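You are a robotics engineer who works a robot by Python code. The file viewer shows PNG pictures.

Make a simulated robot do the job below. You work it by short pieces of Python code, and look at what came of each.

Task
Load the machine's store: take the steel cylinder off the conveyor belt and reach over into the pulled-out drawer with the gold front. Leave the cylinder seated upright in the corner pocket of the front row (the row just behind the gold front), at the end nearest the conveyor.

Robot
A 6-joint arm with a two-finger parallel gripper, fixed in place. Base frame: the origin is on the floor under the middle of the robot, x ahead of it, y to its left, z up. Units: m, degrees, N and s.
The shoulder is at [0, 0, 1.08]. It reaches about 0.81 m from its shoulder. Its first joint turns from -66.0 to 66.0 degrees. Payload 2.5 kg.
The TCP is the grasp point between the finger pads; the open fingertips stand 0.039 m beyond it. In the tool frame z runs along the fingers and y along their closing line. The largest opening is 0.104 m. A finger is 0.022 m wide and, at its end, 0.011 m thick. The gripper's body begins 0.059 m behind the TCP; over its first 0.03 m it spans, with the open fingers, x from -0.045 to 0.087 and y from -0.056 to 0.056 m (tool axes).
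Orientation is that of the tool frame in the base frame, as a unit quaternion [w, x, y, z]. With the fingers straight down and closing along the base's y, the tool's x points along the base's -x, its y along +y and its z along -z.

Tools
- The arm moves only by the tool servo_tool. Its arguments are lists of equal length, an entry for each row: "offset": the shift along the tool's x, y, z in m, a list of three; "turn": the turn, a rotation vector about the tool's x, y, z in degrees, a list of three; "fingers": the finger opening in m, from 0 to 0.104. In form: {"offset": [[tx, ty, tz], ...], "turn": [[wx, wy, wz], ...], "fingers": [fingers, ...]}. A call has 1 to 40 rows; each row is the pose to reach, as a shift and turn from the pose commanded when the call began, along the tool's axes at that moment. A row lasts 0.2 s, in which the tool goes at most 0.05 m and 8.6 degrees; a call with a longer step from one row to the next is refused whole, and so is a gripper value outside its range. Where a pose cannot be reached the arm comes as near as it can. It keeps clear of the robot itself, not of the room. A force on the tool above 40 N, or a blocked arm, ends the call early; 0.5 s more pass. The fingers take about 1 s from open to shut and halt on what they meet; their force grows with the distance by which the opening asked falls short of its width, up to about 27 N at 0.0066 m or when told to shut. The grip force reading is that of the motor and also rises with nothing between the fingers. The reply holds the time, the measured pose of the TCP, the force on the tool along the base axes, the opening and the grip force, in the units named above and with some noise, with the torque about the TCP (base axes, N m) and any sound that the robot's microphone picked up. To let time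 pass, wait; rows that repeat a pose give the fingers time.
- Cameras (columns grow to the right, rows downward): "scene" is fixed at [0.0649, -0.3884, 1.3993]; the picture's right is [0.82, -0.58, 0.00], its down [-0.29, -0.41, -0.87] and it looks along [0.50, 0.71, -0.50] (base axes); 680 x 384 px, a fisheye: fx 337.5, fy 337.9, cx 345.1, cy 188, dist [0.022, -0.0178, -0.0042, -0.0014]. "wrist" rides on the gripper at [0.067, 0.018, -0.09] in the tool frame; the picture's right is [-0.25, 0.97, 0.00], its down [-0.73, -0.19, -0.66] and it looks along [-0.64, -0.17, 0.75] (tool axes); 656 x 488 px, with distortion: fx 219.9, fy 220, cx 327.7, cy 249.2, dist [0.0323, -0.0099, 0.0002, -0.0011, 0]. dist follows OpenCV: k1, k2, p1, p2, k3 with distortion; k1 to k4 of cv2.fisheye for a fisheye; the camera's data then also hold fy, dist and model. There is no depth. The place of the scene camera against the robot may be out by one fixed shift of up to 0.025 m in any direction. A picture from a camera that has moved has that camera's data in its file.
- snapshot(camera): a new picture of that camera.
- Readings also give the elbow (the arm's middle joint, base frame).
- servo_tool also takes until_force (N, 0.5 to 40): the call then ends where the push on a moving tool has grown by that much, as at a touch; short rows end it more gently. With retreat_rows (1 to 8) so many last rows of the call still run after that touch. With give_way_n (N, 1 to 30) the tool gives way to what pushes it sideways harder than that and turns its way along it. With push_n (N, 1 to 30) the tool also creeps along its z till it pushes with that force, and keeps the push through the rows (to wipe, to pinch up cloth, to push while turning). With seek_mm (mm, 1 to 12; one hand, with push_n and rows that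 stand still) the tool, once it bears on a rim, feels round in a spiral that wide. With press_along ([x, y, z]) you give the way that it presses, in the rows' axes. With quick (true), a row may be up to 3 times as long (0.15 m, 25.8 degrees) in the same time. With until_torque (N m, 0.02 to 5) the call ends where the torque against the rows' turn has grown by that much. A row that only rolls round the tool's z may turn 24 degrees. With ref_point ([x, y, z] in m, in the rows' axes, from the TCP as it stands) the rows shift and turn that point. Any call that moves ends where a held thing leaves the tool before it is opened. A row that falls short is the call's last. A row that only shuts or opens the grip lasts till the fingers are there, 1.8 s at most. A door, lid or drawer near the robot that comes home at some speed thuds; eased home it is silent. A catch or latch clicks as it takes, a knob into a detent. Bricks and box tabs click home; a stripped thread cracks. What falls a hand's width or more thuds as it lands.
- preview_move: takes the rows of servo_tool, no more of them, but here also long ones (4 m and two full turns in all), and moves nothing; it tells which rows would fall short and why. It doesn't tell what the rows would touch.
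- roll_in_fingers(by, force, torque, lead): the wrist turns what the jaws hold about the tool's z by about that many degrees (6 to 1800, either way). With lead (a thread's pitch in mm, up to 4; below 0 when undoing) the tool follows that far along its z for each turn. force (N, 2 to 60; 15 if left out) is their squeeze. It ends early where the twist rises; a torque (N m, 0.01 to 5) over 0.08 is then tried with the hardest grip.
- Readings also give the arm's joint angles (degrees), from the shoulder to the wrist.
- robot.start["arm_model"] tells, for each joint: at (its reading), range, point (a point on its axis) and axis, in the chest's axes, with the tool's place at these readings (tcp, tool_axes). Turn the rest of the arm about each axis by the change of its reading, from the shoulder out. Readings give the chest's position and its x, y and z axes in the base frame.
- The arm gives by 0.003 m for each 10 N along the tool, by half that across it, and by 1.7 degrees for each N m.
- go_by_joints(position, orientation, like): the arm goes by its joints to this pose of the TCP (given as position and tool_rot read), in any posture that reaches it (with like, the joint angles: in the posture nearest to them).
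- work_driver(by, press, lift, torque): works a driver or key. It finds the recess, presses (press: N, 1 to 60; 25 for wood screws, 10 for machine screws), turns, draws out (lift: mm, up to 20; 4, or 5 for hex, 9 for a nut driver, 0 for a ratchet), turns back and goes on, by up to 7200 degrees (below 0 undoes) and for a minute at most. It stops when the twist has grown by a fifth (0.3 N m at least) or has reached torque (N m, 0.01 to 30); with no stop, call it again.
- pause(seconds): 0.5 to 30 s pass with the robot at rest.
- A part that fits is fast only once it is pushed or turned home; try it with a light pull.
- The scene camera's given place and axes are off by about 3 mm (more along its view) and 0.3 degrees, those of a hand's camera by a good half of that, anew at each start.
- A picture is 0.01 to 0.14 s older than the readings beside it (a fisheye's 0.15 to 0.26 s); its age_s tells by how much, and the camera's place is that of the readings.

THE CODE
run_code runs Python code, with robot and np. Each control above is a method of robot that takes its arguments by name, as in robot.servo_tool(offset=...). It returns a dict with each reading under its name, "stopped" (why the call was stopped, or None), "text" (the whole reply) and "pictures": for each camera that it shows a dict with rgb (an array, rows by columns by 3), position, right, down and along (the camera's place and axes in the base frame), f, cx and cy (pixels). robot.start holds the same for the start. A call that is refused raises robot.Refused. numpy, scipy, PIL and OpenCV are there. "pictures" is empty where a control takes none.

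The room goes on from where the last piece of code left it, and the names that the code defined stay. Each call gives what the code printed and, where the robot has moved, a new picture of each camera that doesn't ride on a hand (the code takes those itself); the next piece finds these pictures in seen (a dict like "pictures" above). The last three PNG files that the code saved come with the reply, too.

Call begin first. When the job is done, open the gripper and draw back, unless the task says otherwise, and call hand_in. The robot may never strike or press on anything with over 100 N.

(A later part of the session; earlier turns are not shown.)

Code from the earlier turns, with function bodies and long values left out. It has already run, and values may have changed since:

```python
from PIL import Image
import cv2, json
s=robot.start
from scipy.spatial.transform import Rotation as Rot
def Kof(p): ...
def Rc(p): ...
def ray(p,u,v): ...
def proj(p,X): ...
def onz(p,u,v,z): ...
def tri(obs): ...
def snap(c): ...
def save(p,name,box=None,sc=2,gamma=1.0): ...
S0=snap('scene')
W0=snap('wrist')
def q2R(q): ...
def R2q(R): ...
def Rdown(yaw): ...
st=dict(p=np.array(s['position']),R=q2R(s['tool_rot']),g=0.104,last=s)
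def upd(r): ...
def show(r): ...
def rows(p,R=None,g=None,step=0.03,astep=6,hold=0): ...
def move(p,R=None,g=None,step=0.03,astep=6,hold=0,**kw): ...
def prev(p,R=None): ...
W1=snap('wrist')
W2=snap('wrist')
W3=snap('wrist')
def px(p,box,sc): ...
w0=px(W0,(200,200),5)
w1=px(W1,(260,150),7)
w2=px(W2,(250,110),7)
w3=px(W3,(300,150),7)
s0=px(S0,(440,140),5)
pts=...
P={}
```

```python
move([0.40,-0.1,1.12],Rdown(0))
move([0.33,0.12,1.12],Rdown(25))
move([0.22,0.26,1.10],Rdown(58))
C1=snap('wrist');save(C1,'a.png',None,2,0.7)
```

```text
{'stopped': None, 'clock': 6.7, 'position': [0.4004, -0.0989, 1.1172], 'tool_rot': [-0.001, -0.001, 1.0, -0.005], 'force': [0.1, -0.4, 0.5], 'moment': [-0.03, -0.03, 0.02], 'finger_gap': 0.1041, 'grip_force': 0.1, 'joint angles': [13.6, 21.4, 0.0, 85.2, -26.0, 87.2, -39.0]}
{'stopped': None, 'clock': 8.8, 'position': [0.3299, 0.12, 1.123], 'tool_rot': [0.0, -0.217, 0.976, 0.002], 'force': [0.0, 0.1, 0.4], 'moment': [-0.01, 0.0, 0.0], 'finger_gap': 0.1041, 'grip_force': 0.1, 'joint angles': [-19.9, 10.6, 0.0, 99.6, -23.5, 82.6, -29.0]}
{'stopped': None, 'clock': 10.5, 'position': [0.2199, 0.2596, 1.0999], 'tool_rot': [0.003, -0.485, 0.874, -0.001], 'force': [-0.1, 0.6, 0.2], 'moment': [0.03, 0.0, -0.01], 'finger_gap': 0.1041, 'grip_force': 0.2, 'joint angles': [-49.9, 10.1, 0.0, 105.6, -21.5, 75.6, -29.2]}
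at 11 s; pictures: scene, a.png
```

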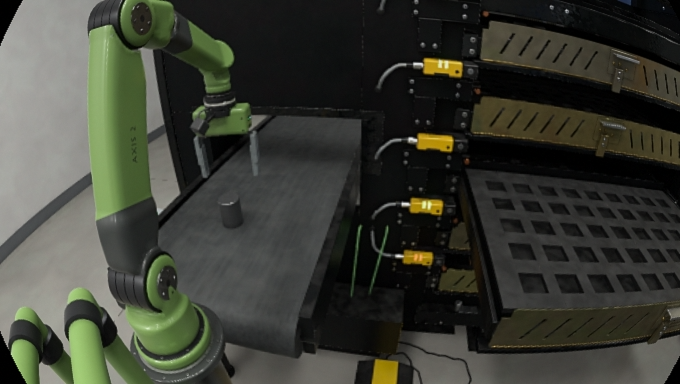

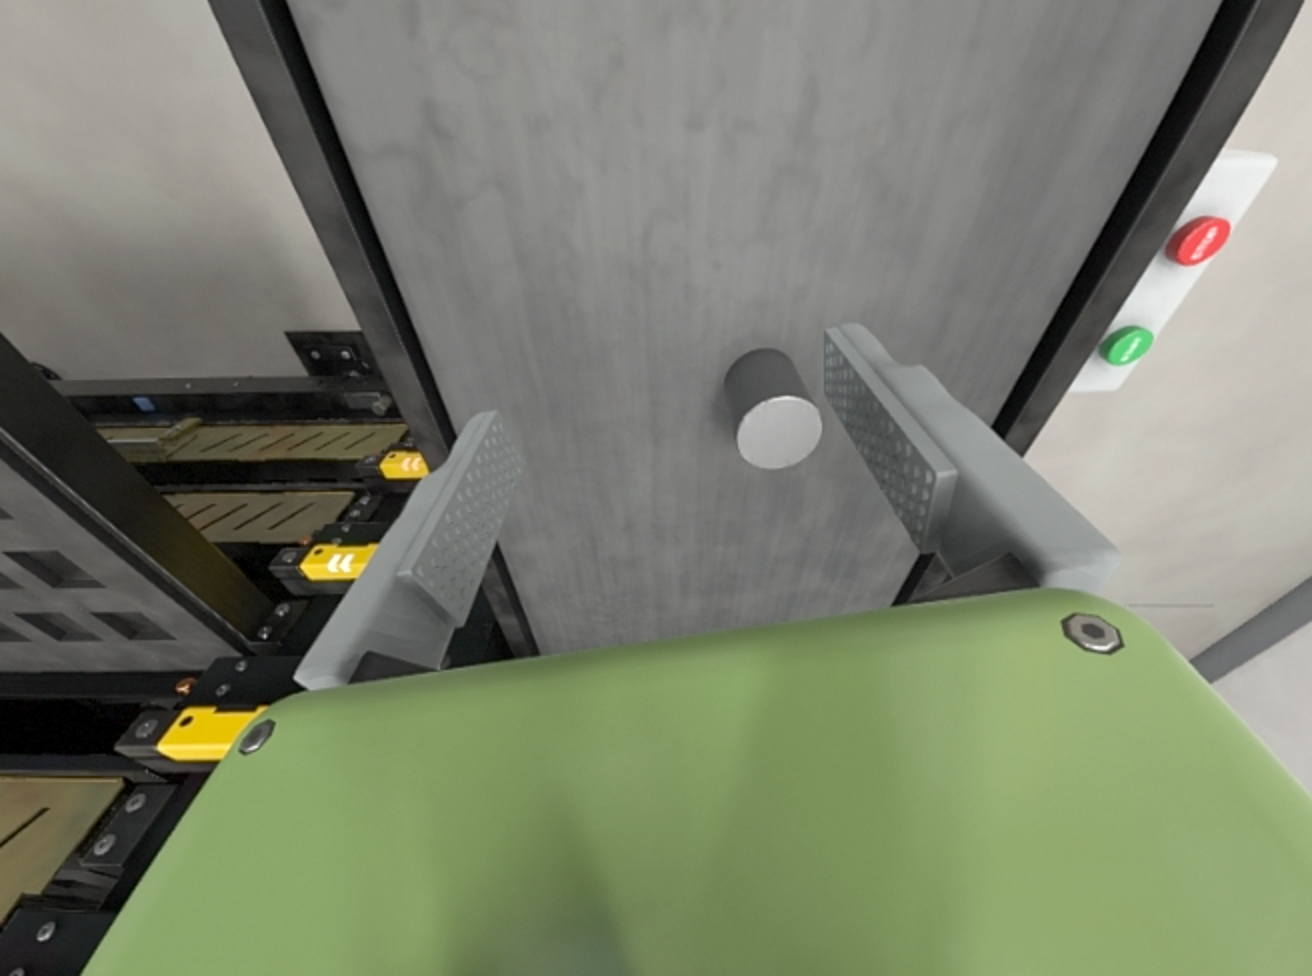

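```python
move([0.27,0.31,1.06],Rdown(58))
C2=snap('wrist');save(C2,'b.png',None,2,0.8)
move([0.20,0.33,1.06],Rdown(58))
C3=snap('wrist');save(C3,'c.png',None,2,0.8)
save(C1,'a.png',(340,160,430,250),10,0.8)
```

```text
{'stopped': None, 'clock': 11.7, 'position': [0.2711, 0.3089, 1.0591], 'tool_rot': [-0.003, -0.484, 0.875, 0.002], 'force': [0.6, 0.8, 1.1], 'moment': [-0.04, 0.04, 0.01], 'finger_gap': 0.1041, 'grip_force': 0.0, 'joint angles': [-48.6, 24.3, 0.0, 93.4, -20.1, 73.7, -30.0]}
{'stopped': None, 'clock': 12.7, 'position': [0.2002, 0.3318, 1.0606], 'tool_rot': [0.003, -0.484, 0.875, -0.002], 'force': [-0.1, 0.3, 0.0], 'moment': [0.03, -0.01, 0.01], 'finger_gap': 0.1041, 'grip_force': 0.0, 'joint angles': [-59.0, 20.0, 0.0, 100.1, -19.6, 70.1, -18.1]}
at 13 s; pictures: scene, b.png, c.png, a.png
```

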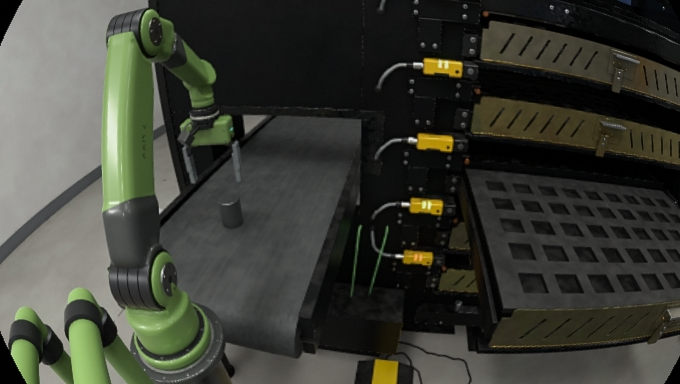

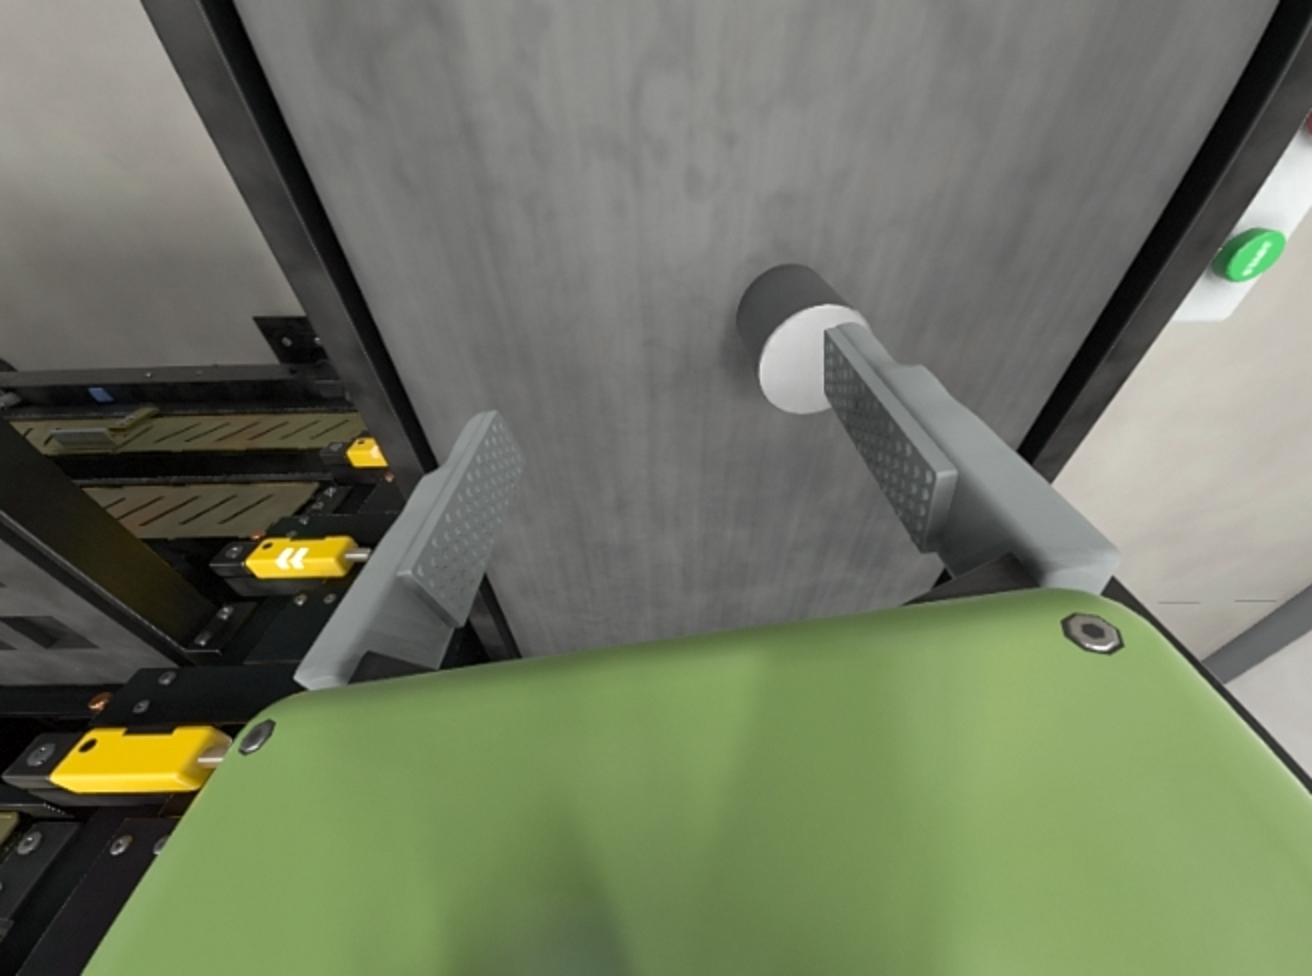

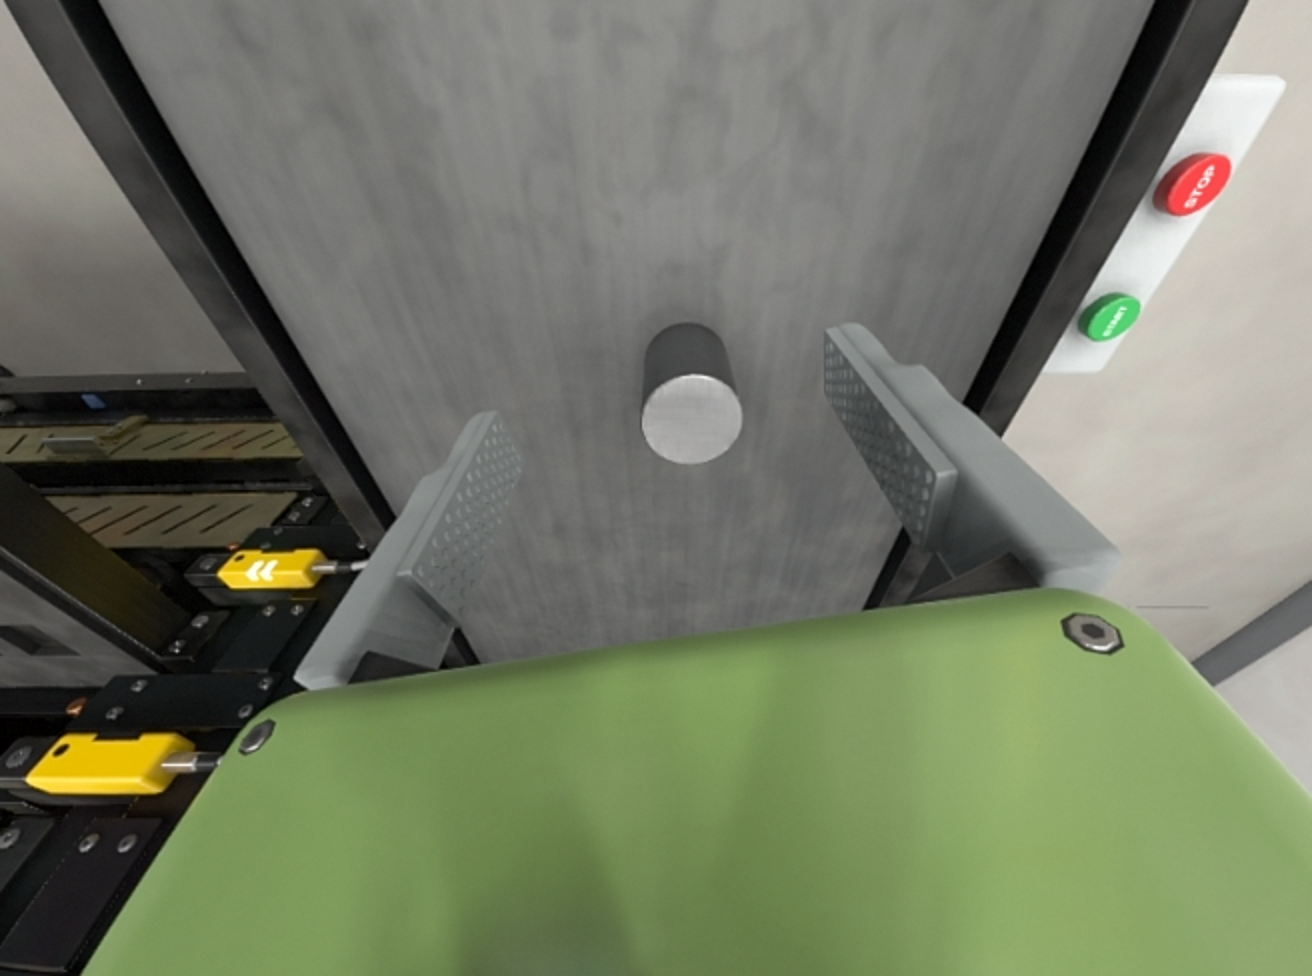

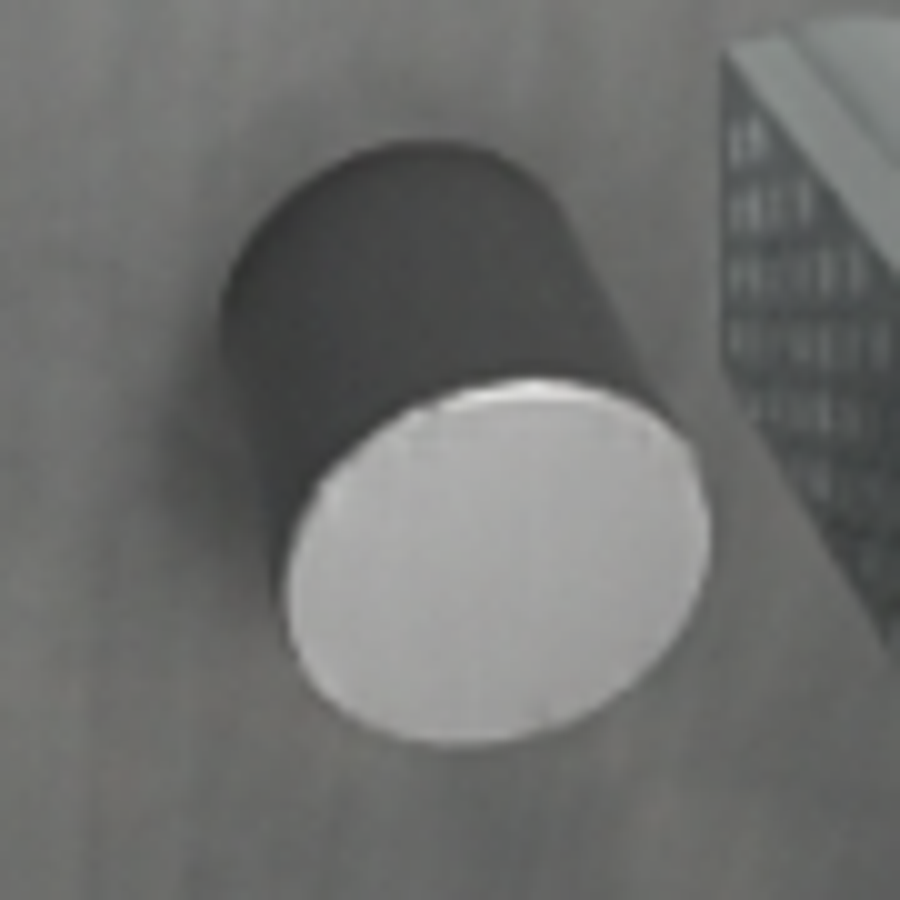

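```python
from scipy.optimize import least_squares
c1=px(C1,(340,160),10);c2=px(C2,(0,0),2);c3=px(C3,(0,0),2)
top=[c1(*a) for a in [(535,378),(440,400),(330,472),(287,590),(330,700),(460,747),(600,705),(690,610),(713,520),(670,420)]]+\
    [c2(*a) for a in [(829,304),(790,317),(759,372),(775,404),(802,414)]]+\
    [c3(*a) for a in [(693,374),(655,392),(642,420),(660,454),(688,464),(725,448),(742,414),(728,386)]]
bot=[c1(*a) for a in [(222,320),(260,225),(340,160),(430,140),(510,163)]]+[c2(*a) for a in [(737,318),(755,281),(790,264),(815,271)]]+[c3(*a) for a in [(651,342),(668,327),(687,323),(710,329)]]
def res(x):
    r=[]
    for L,z in((top,x[2]),(bot,x[3])):
        for p,u,v in L:
            X=onz(p,u,v,z); r.append(np.hypot(X[0]-x[0],X[1]-x[1])-x[4])
    return np.array(r)
f=least_squares(res,[0.23,0.38,0.93,0.86,0.025]);print(f.x,np.round(f.fun,4));CY=f.x
def overlay(p,x,name,box,sc):
    im=Image.fromarray(p['rgb']).crop(box);im=np.array(im.resize((im.width*sc,im.height*sc),Image.BICUBIC))
    t=np.linspace(0,2*np.pi,48)
    for z in x[2:4]:
        for u,v in proj(p,np.c_[x[0]+x[4]*np.cos(t),x[1]+x[4]*np.sin(t),z+0*t]):
            cv2.circle(im,(int((u+.5-box[0])*sc),int((v+.5-box[1])*sc)),2,(255,0,0),-1)
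    Image.fromarray(im).save(name)
overlay(C3,CY,'a.png',(300,150,390,240),8)
Sx=dict(S0);Sx['position']=S0['position']+np.array([-0.0086,-0.0042,-0.0114])
overlay(Sx,CY,'b.png',(200,180,270,240),10)
print(tri([c1(1,1)]*0+[(C1,563.5,172.5),(C2,625.5,127),(C3,555.5,158)]))
```

```text
[0.2336 0.3912 0.9262 0.8488 0.0296] [-0.     -0.0005  0.0001 -0.0007  0.0006  0.0015  0.0009 -0.0002 -0.0003
  0.0004  0.0001  0.0006  0.0002 -0.0003  0.0003  0.0009 -0.0005 -0.0007
 -0.001   0.0001 -0.0019 -0.0001  0.0006 -0.     -0.0001 -0.0001 -0.0003
 -0.0008  0.0008  0.     -0.0001 -0.0003  0.      0.0004  0.0002  0.0006]
(array([0.0226, 0.5678, 0.8522]), [0.0008977177117243407, 0.0008824001931910366, 0.0007975016756363143])
at 13 s; pictures: a.png, b.png
```

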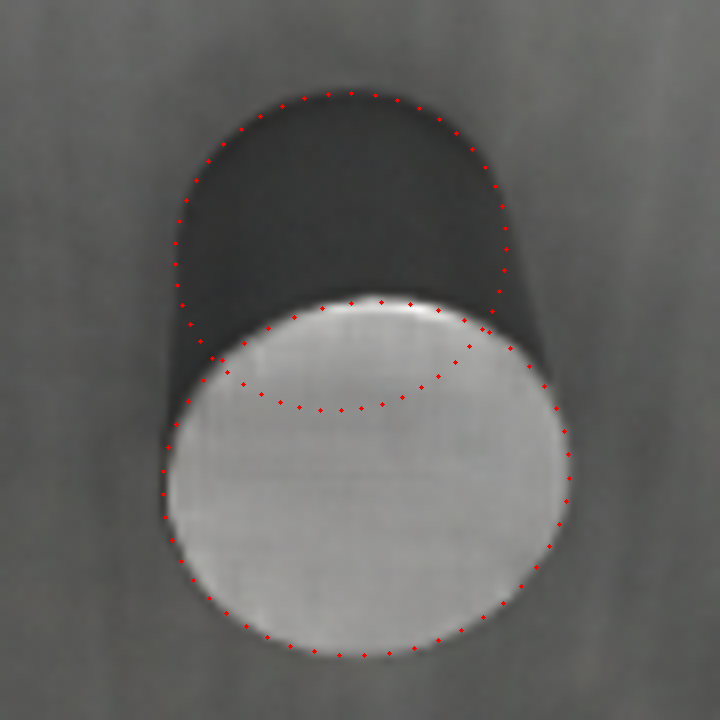

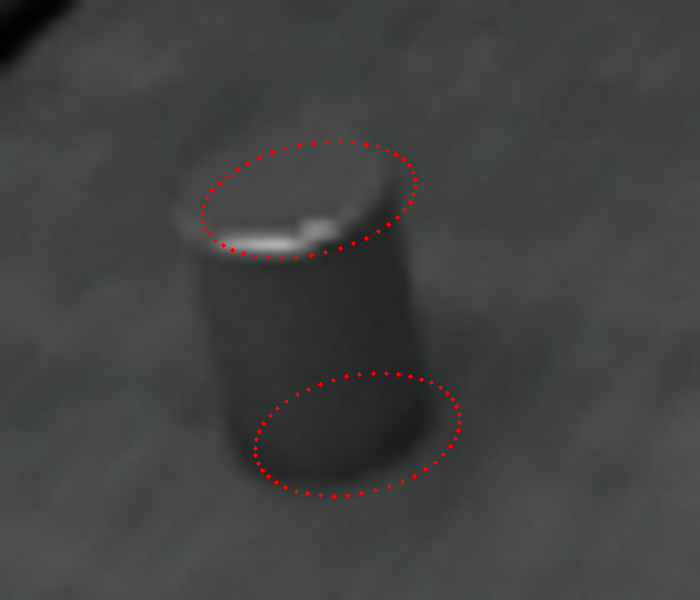

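```python
M=s['arm_model'];idx=[0,1,3,4,5,6];SH=np.array([0.0003,-0.0011,1.0801])
AT=np.array(M['at'])[idx];PT=np.array(M['point'])[idx];AX=np.array(M['axis'])[idx];AX/=np.linalg.norm(AX,axis=1)[:,None];RG=np.array(M['range'])[idx]
T0=np.array(M['tcp']);R0_=np.array(M['tool_axes']).T
def fk(q,full=False):
    R=np.eye(3);t=np.zeros(3);ps=[]
    for i in range(6):
        ps.append(R@PT[i]+t+SH)
        Ri=Rot.from_rotvec(AX[i]*np.radians(q[i]-AT[i])).as_matrix()
        t=t+R@(PT[i]-Ri@PT[i]);R=R@Ri
    return (R@T0+t+SH,R@R0_,ps) if full else (R@T0+t+SH,R@R0_)
def qnow(): return np.array(st['last']['joint angles'])[idx]
print(fk(qnow())[0],st['p'],Rot.from_matrix(fk(qnow())[1].T@st['R']).magnitude())
def ik(p,R,q0):
    def e(q):
        a,b=fk(q);return np.r_[a-p,0.2*Rot.from_matrix(b@R.T).as_rotvec()]
    f=least_squares(e,q0,method='lm');return f.x,np.linalg.norm(f.fun)
def Rlean(az,th,flip=True):
    R=Rot.from_euler('z',az,degrees=True).as_matrix()@Rot.from_euler('y',-th,degrees=True).as_matrix()@np.diag([-1.,1,-1])
    return R@np.diag([-1.,-1,1]) if flip else R
def allik(p,R):
    out=[];rng=np.random.default_rng(0);az=-np.degrees(np.arctan2(p[1],p[0]))
    for k in range(24):
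        q,e=ik(np.array(p),R,np.r_[az,40,70,rng.uniform(-170,170,3)])
        q=(q+180)%360-180
        if e<1e-4 and q[2]>0 and abs(q[0])<90 and not any(np.abs(q-o).max()<1 for o in out): out.append(q)
    return out
for th in (42,46,50,55):
    print(th,'pick',[np.round(q) for q in allik([0.2336,0.3912,0.90],Rlean(59,th))])
    print(th,'place',[np.round(q) for q in allik([0.6906,-0.2506,0.90],Rlean(-20,th))])
    print(th,'above',[np.round(q) for q in allik([0.6906,-0.2506,0.96],Rlean(-20,th))])
# pad corners in the tool frame
Wt=dict(C3);Wt['position']=st['R'].T@(C3['position']-st['p'])
for k in('right','down','along'):Wt[k]=st['R'].T@C3[k]
for u,v,y in [(824,330,.052),(825,392,.052),(938,475,.052),(922,550,.052),(498,412,-.052),(525,459,-.052),(412,573,-.052),(463,625,-.052)]:
    o,d=ray(Wt,u/2-.5,v/2-.5);print(o+d*(y-o[1])/d[1])
```

```text
[0.2003 0.33   1.0606] [0.2002 0.3318 1.0606] 0.002753630556318809
42 pick [array([ -59.,   40.,  128.,    9.,  -35., -171.]), array([-59.,  40., 128., 172.,  35.,  -9.])]
42 place [array([ 20.,  80.,  29.,  -9.,  35., 171.]), array([  20.,   79.,   29., -171.,  -35.,    9.])]
42 above [array([ 20.,  74.,  28., -11.,  42., 169.]), array([  20.,   74.,   28., -169.,  -42.,   11.])]
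46 pick [array([ -59.,   42.,  130.,   12.,  -44., -169.]), array([-59.,  42., 130., 169.,  44., -11.])]
46 place [array([ 20.,  76.,  38.,  -6.,  23., 175.]), array([  20.,   76.,   38., -175.,  -23.,    6.])]
46 above [array([ 20.,  70.,  39.,  -8.,  29., 173.]), array([  20.,   70.,   39., -173.,  -29.,    8.])]
50 pick [array([ -59.,   43.,  132.,   14.,  -53., -166.]), array([-59.,  43., 132., 167.,  53., -14.])]
50 place [array([ 20.,  74.,  45.,  -4.,  12., 178.]), array([  20.,   74.,   45., -178.,  -12.,    4.])]
50 above [array([ 20.,  68.,  46.,  -5.,  19., 176.]), array([  20.,   68.,   46., -176.,  -19.,    5.])]
55 pick [array([ -59.,   46.,  134.,   18.,  -64., -163.]), array([-59.,  46., 134., 163.,  64., -17.])]
55 place [array([  20.,   73.,   51.,   -8.,    1., -173.]), array([ 20.,  73.,  51., 172.,  -1.,   8.])]
55 above [array([ 20.,  67.,  52.,  -3.,   7., 180.]), array([  20.,   67.,   52., -180.,   -7.,    3.])]
[0.0126 0.052  0.0355]
[-0.0066  0.052   0.0349]
[ 0.0125  0.052  -0.0301]
[-0.0069  0.052  -0.0297]
[ 0.0091 -0.052   0.0427]
[-0.011  -0.052   0.0429]
[ 0.0092 -0.052  -0.0262]
[-0.0115 -0.052  -0.0262]
at 13 s; pictures: none, as the robot has not moved
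```

```python
TH=50
def pol(az,r,z): return np.array([r*np.cos(np.radians(az)),r*np.sin(np.radians(az)),z])
def sim(way,q=None,n=8,p0=None,R0=None):
    q=qnow() if q is None else q
    p0,R0=fk(q)
    for p,R in way:
        w=Rot.from_matrix(R0.T@R).as_rotvec();Q=[];E=0
        for k in np.arange(1,n+1)/n:
            q,e=ik(p0+(np.array(p)-p0)*k,R0@Rot.from_rotvec(w*k).as_matrix(),q);Q.append(q);E=max(E,e)
        Q=np.array(Q);print(np.round(p,3),np.round(q),'margin',np.round(np.minimum(Q-RG[:,0],RG[:,1]-Q).min(0)),'minJ5',np.round(np.abs(Q[:,4]).min()),round(E,4));p0,R0=np.array(p),R
    return q
GOFF=0.012;HG=0.056
def tcp_for(xy,zb,R): return np.array([xy[0],xy[1],zb+HG])-GOFF*R[:,2]
Rp=Rlean(78,TH);Rq=Rlean(-10,TH)
pk=tcp_for(CY[:2],0.849,Rp);pl=tcp_for([0.6906,-0.2506],0.846,Rq)
pA=pol(42,0.40,1.08)
way=[(pA,Rdown(45)),(pA,Rdown(-40)),(pA,Rlean(65,0)),(pol(50,0.44,1.06),Rlean(80,25)),(pol(56,0.45,1.04),Rlean(80,TH)),(pk+[0,0,0.08],Rp),(pk,Rp),(pk+[0,0,0.12],Rp),
 (pol(35,0.50,1.02),Rlean(55,TH)),(pol(10,0.58,1.02),Rlean(28,TH)),(pol(-12,0.66,1.0),Rlean(2,TH)),(pl+[0,0,0.07],Rq),(pl,Rq)]
sim(way)
```

```text
[0.297 0.268 1.08 ] [-42.  21.  94. -22.  77. -24.] margin [  7.  97.  47. 142.  87. 148.] minJ5 71.0 0.0
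[0.297 0.268 1.08 ] [-42.  21.  94. -22.  77.  61.] margin [ 22.  97.  53. 142.  87. 111.] minJ5 77.0 0.0
[0.297 0.268 1.08 ] [-42.  21.  94. -22.  77. 136.] margin [ 22.  97.  53. 142.  87.  36.] minJ5 77.0 0.0
[0.283 0.337 1.06 ] [-43.  19. 107.  14.  42. 114.] margin [ 21.  98.  40. 146.  92.  37.] minJ5 42.0 0.0
[0.252 0.373 1.04 ] [-44.  20. 126. 100.  33.  36.] margin [ 20.  98.  21.  64. 126.  62.] minJ5 28.0 0.0
[0.232 0.382 0.993] [-49.  26. 131. 125.  36.  12.] margin [ 15.  92.  16.  39. 128. 139.] minJ5 33.0 0.0
[0.232 0.382 0.913] [-49.  41. 131. 134.  50.  -8.] margin [ 15.  77.  16.  30. 114. 163.] minJ5 38.0 0.0
[0.232 0.382 1.033] [-49.  20. 129. 114.  30.  28.] margin [ 15.  80.  16.  31. 116. 144.] minJ5 30.0 0.0
[0.41  0.287 1.02 ] [-26.  28. 117. 109.  28.  35.] margin [ 18.  90.  19.  50. 133. 137.] minJ5 28.0 0.0
[0.571 0.101 1.02 ] [-4. 37. 98. 92. 22. 60.] margin [ 41.  81.  31.  56. 136. 112.] minJ5 22.0 0.0
[ 0.646 -0.137  1.   ] [16. 50. 76. 64. 17. 96.] margin [ 48.  68.  50.  72. 143.  76.] minJ5 17.0 0.0
[ 0.682 -0.249  0.98 ] [ 23.  65.  49.  25.  23. 137.] margin [ 41.  53.  47. 104. 141.  35.] minJ5 17.0 0.0
[ 0.682 -0.249  0.91 ] [ 23.  72.  49.  40.  16. 124.] margin [ 41.  46.  47. 124. 142.  36.] minJ5 16.0 0.0
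at 13 s; pictures: none, as the robot has not moved
```

```python
for p,R in way[:5]:
    r=move(p,R,astep=7)
    if r['stopped']: break
C4=snap('wrist');save(C4,'a.png',None,2,0.8)
```

```text
{'stopped': None, 'clock': 14.1, 'position': [0.2979, 0.267, 1.0785], 'tool_rot': [-0.002, -0.382, 0.924, 0.002], 'force': [0.9, 0.8, 0.3], 'moment': [0.04, -0.01, 0.0], 'finger_gap': 0.1041, 'grip_force': 0.0, 'joint angles': [-41.6, 21.2, 0.0, 94.1, -21.2, 76.6, -25.0]}
{'stopped': None, 'clock': 17.0, 'position': [0.2962, 0.2655, 1.0799], 'tool_rot': [-0.001, 0.341, 0.94, 0.0], 'force': [-0.6, 0.5, 0.7], 'moment': [-0.03, 0.03, -0.01], 'finger_gap': 0.1041, 'grip_force': 0.0, 'joint angles': [-42.0, 20.9, 0.0, 94.3, -21.4, 76.4, 60.3]}
{'stopped': None, 'clock': 19.6, 'position': [0.2979, 0.2682, 1.0802], 'tool_rot': [0.0, 0.844, 0.536, 0.0], 'force': [0.0, -0.1, -0.7], 'moment': [0.01, 0.01, -0.01], 'finger_gap': 0.1041, 'grip_force': 0.0, 'joint angles': [-42.2, 21.2, 0.0, 93.6, -21.5, 76.7, 135.7]}
{'stopped': None, 'clock': 21.0, 'position': [0.2825, 0.3389, 1.0607], 'tool_rot': [-0.139, 0.746, 0.63, 0.166], 'force': [-0.3, 0.1, -0.1], 'moment': [0.02, 0.04, 0.03], 'finger_gap': 0.1041, 'grip_force': 0.1, 'joint angles': [-43.3, 18.7, 0.0, 106.9, 14.0, 42.6, 114.1]}
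{'stopped': None, 'clock': 22.3, 'position': [0.2515, 0.3725, 1.0387], 'tool_rot': [-0.268, 0.698, 0.581, 0.322], 'force': [0.4, -0.5, 0.0], 'moment': [0.02, 0.04, 0.0], 'finger_gap': 0.1041, 'grip_force': 0.2, 'joint angles': [-44.2, 19.4, 0.0, 126.3, 100.5, 32.1, 36.2]}
at 22 s; pictures: scene, a.png
```

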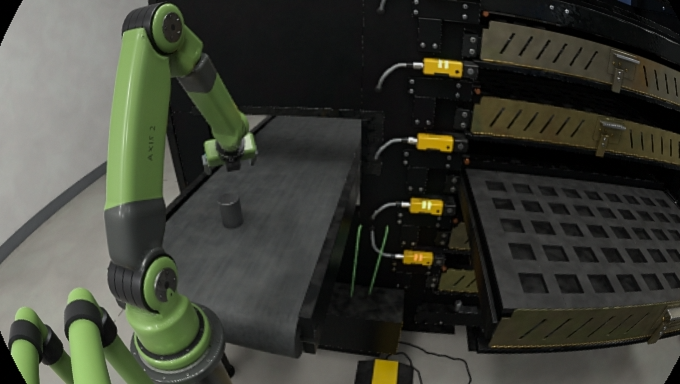

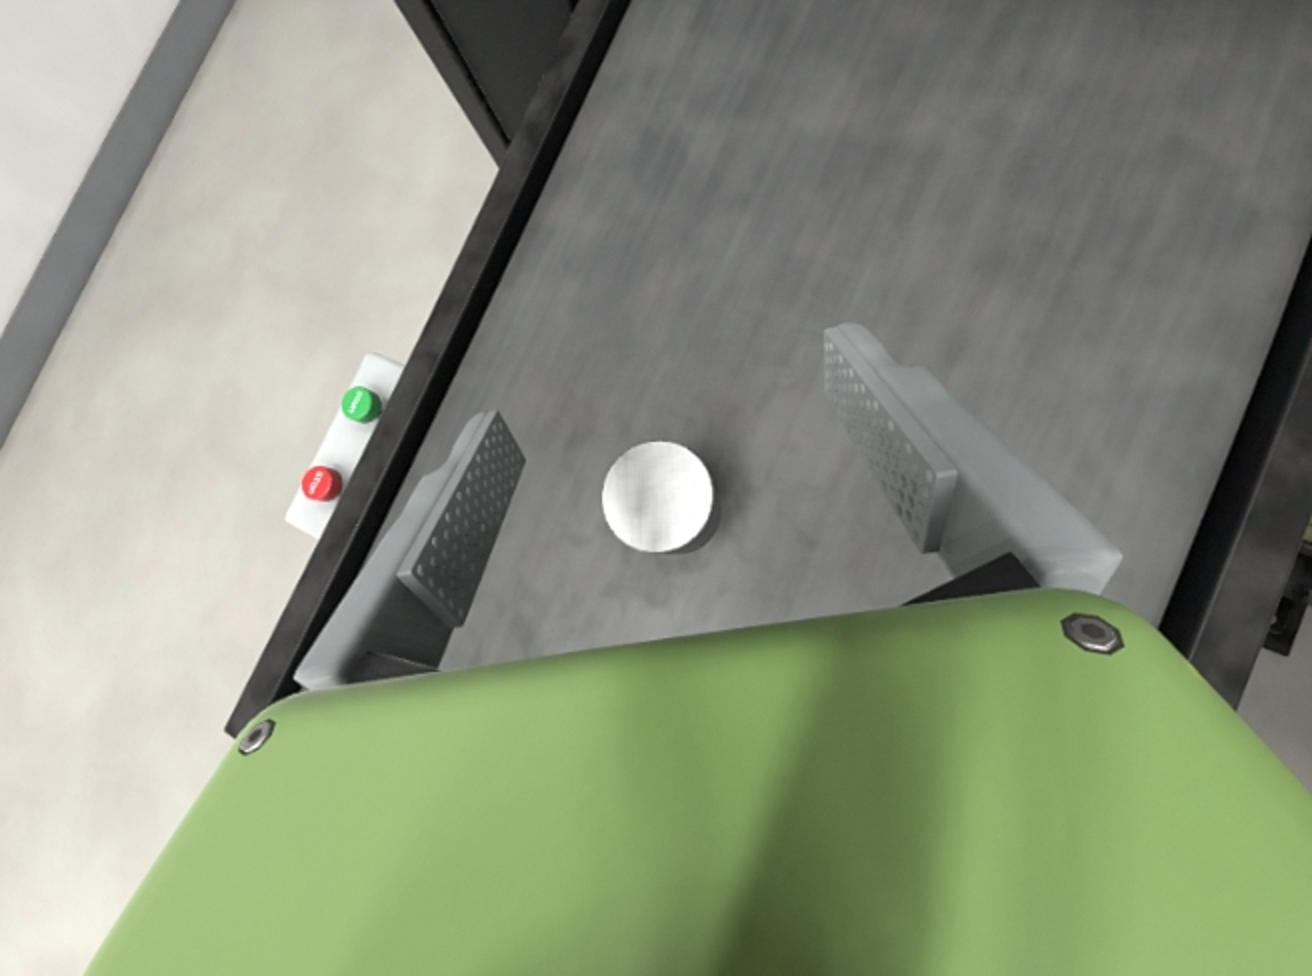

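```python
overlay(C4,CY,'b.png',(285,205,375,295),8)
for p,R in way[8:12]:
    r=move(p,R,astep=6)
    if r['stopped']: break
D1=snap('wrist');save(D1,'a.png',None,2,0.8)
```

```text
{'stopped': None, 'clock': 24.1, 'position': [0.4094, 0.2871, 1.0197], 'tool_rot': [-0.196, 0.803, 0.418, 0.377], 'force': [-0.6, -0.2, -0.7], 'moment': [-0.02, 0.01, -0.01], 'finger_gap': 0.1041, 'grip_force': 0.1, 'joint angles': [-26.1, 27.8, 0.0, 117.5, 109.7, 28.6, 33.9]}
{'stopped': None, 'clock': 26.4, 'position': [0.5732, 0.1023, 1.0196], 'tool_rot': [-0.105, 0.88, 0.218, 0.409], 'force': [0.6, -0.1, -0.1], 'moment': [0.01, -0.02, 0.02], 'finger_gap': 0.1041, 'grip_force': 0.0, 'joint angles': [-3.5, 37.5, 0.0, 97.4, 90.6, 21.8, 62.0]}
{'stopped': None, 'clock': 28.7, 'position': [0.6469, -0.1383, 1.0025], 'tool_rot': [-0.007, 0.906, 0.018, 0.423], 'force': [0.2, -0.4, -0.6], 'moment': [0.03, -0.01, -0.01], 'finger_gap': 0.1041, 'grip_force': 0.1, 'joint angles': [16.5, 50.4, 0.0, 75.0, 62.6, 18.0, 96.7]}
{'stopped': None, 'clock': 30.7, 'position': [0.6814, -0.2466, 0.9798], 'tool_rot': [0.035, 0.903, -0.078, 0.42], 'force': [0.1, -0.1, 0.4], 'moment': [0.0, -0.01, -0.03], 'finger_gap': 0.1041, 'grip_force': 0.0, 'joint angles': [22.8, 64.7, 0.0, 48.9, 24.7, 22.9, 136.9]}
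at 31 s; pictures: scene, b.png, a.png
```

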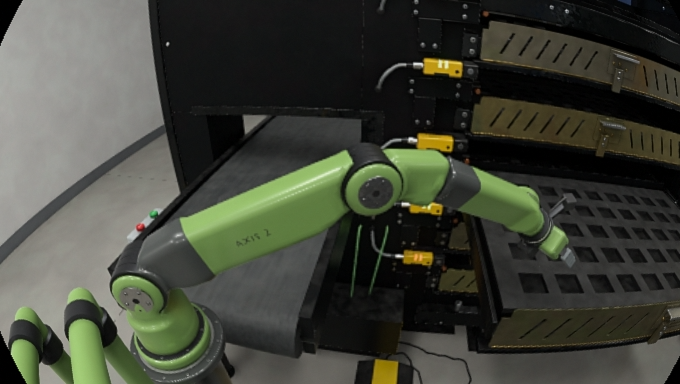

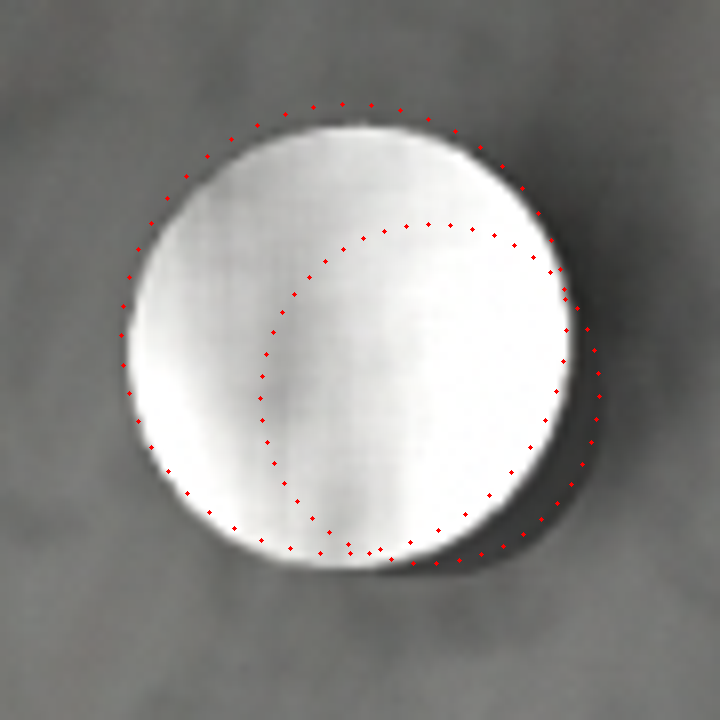

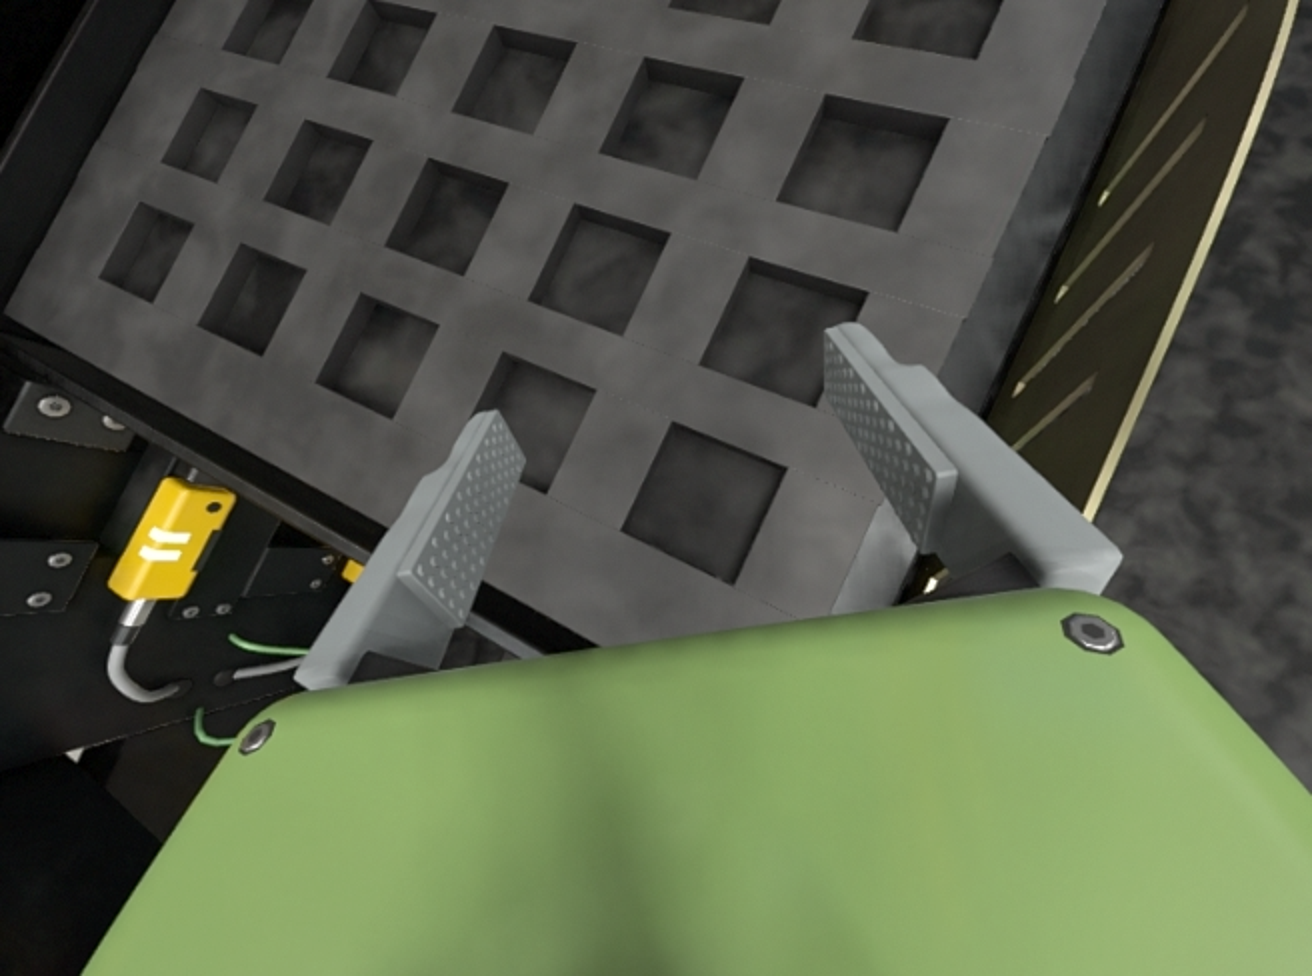

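```python
move(pl+[0,0,0.025],Rq,step=0.015,hold=2)
D2=snap('wrist');save(D2,'a.png',None,2,0.7)
save(D1,'b.png',(240,90,440,310),6,0.6)
save(D2,'c.png',(230,120,430,330),6,0.6)
```

```text
{'stopped': None, 'clock': 32.0, 'position': [0.6802, -0.2502, 0.9345], 'tool_rot': [0.04, 0.902, -0.08, 0.423], 'force': [-0.5, -0.7, -0.3], 'moment': [0.02, 0.01, -0.03], 'finger_gap': 0.1041, 'grip_force': 0.0, 'joint angles': [22.9, 68.9, 0.0, 50.0, 35.8, 17.3, 128.2]}
at 32 s; pictures: scene, a.png, b.png, c.png
```

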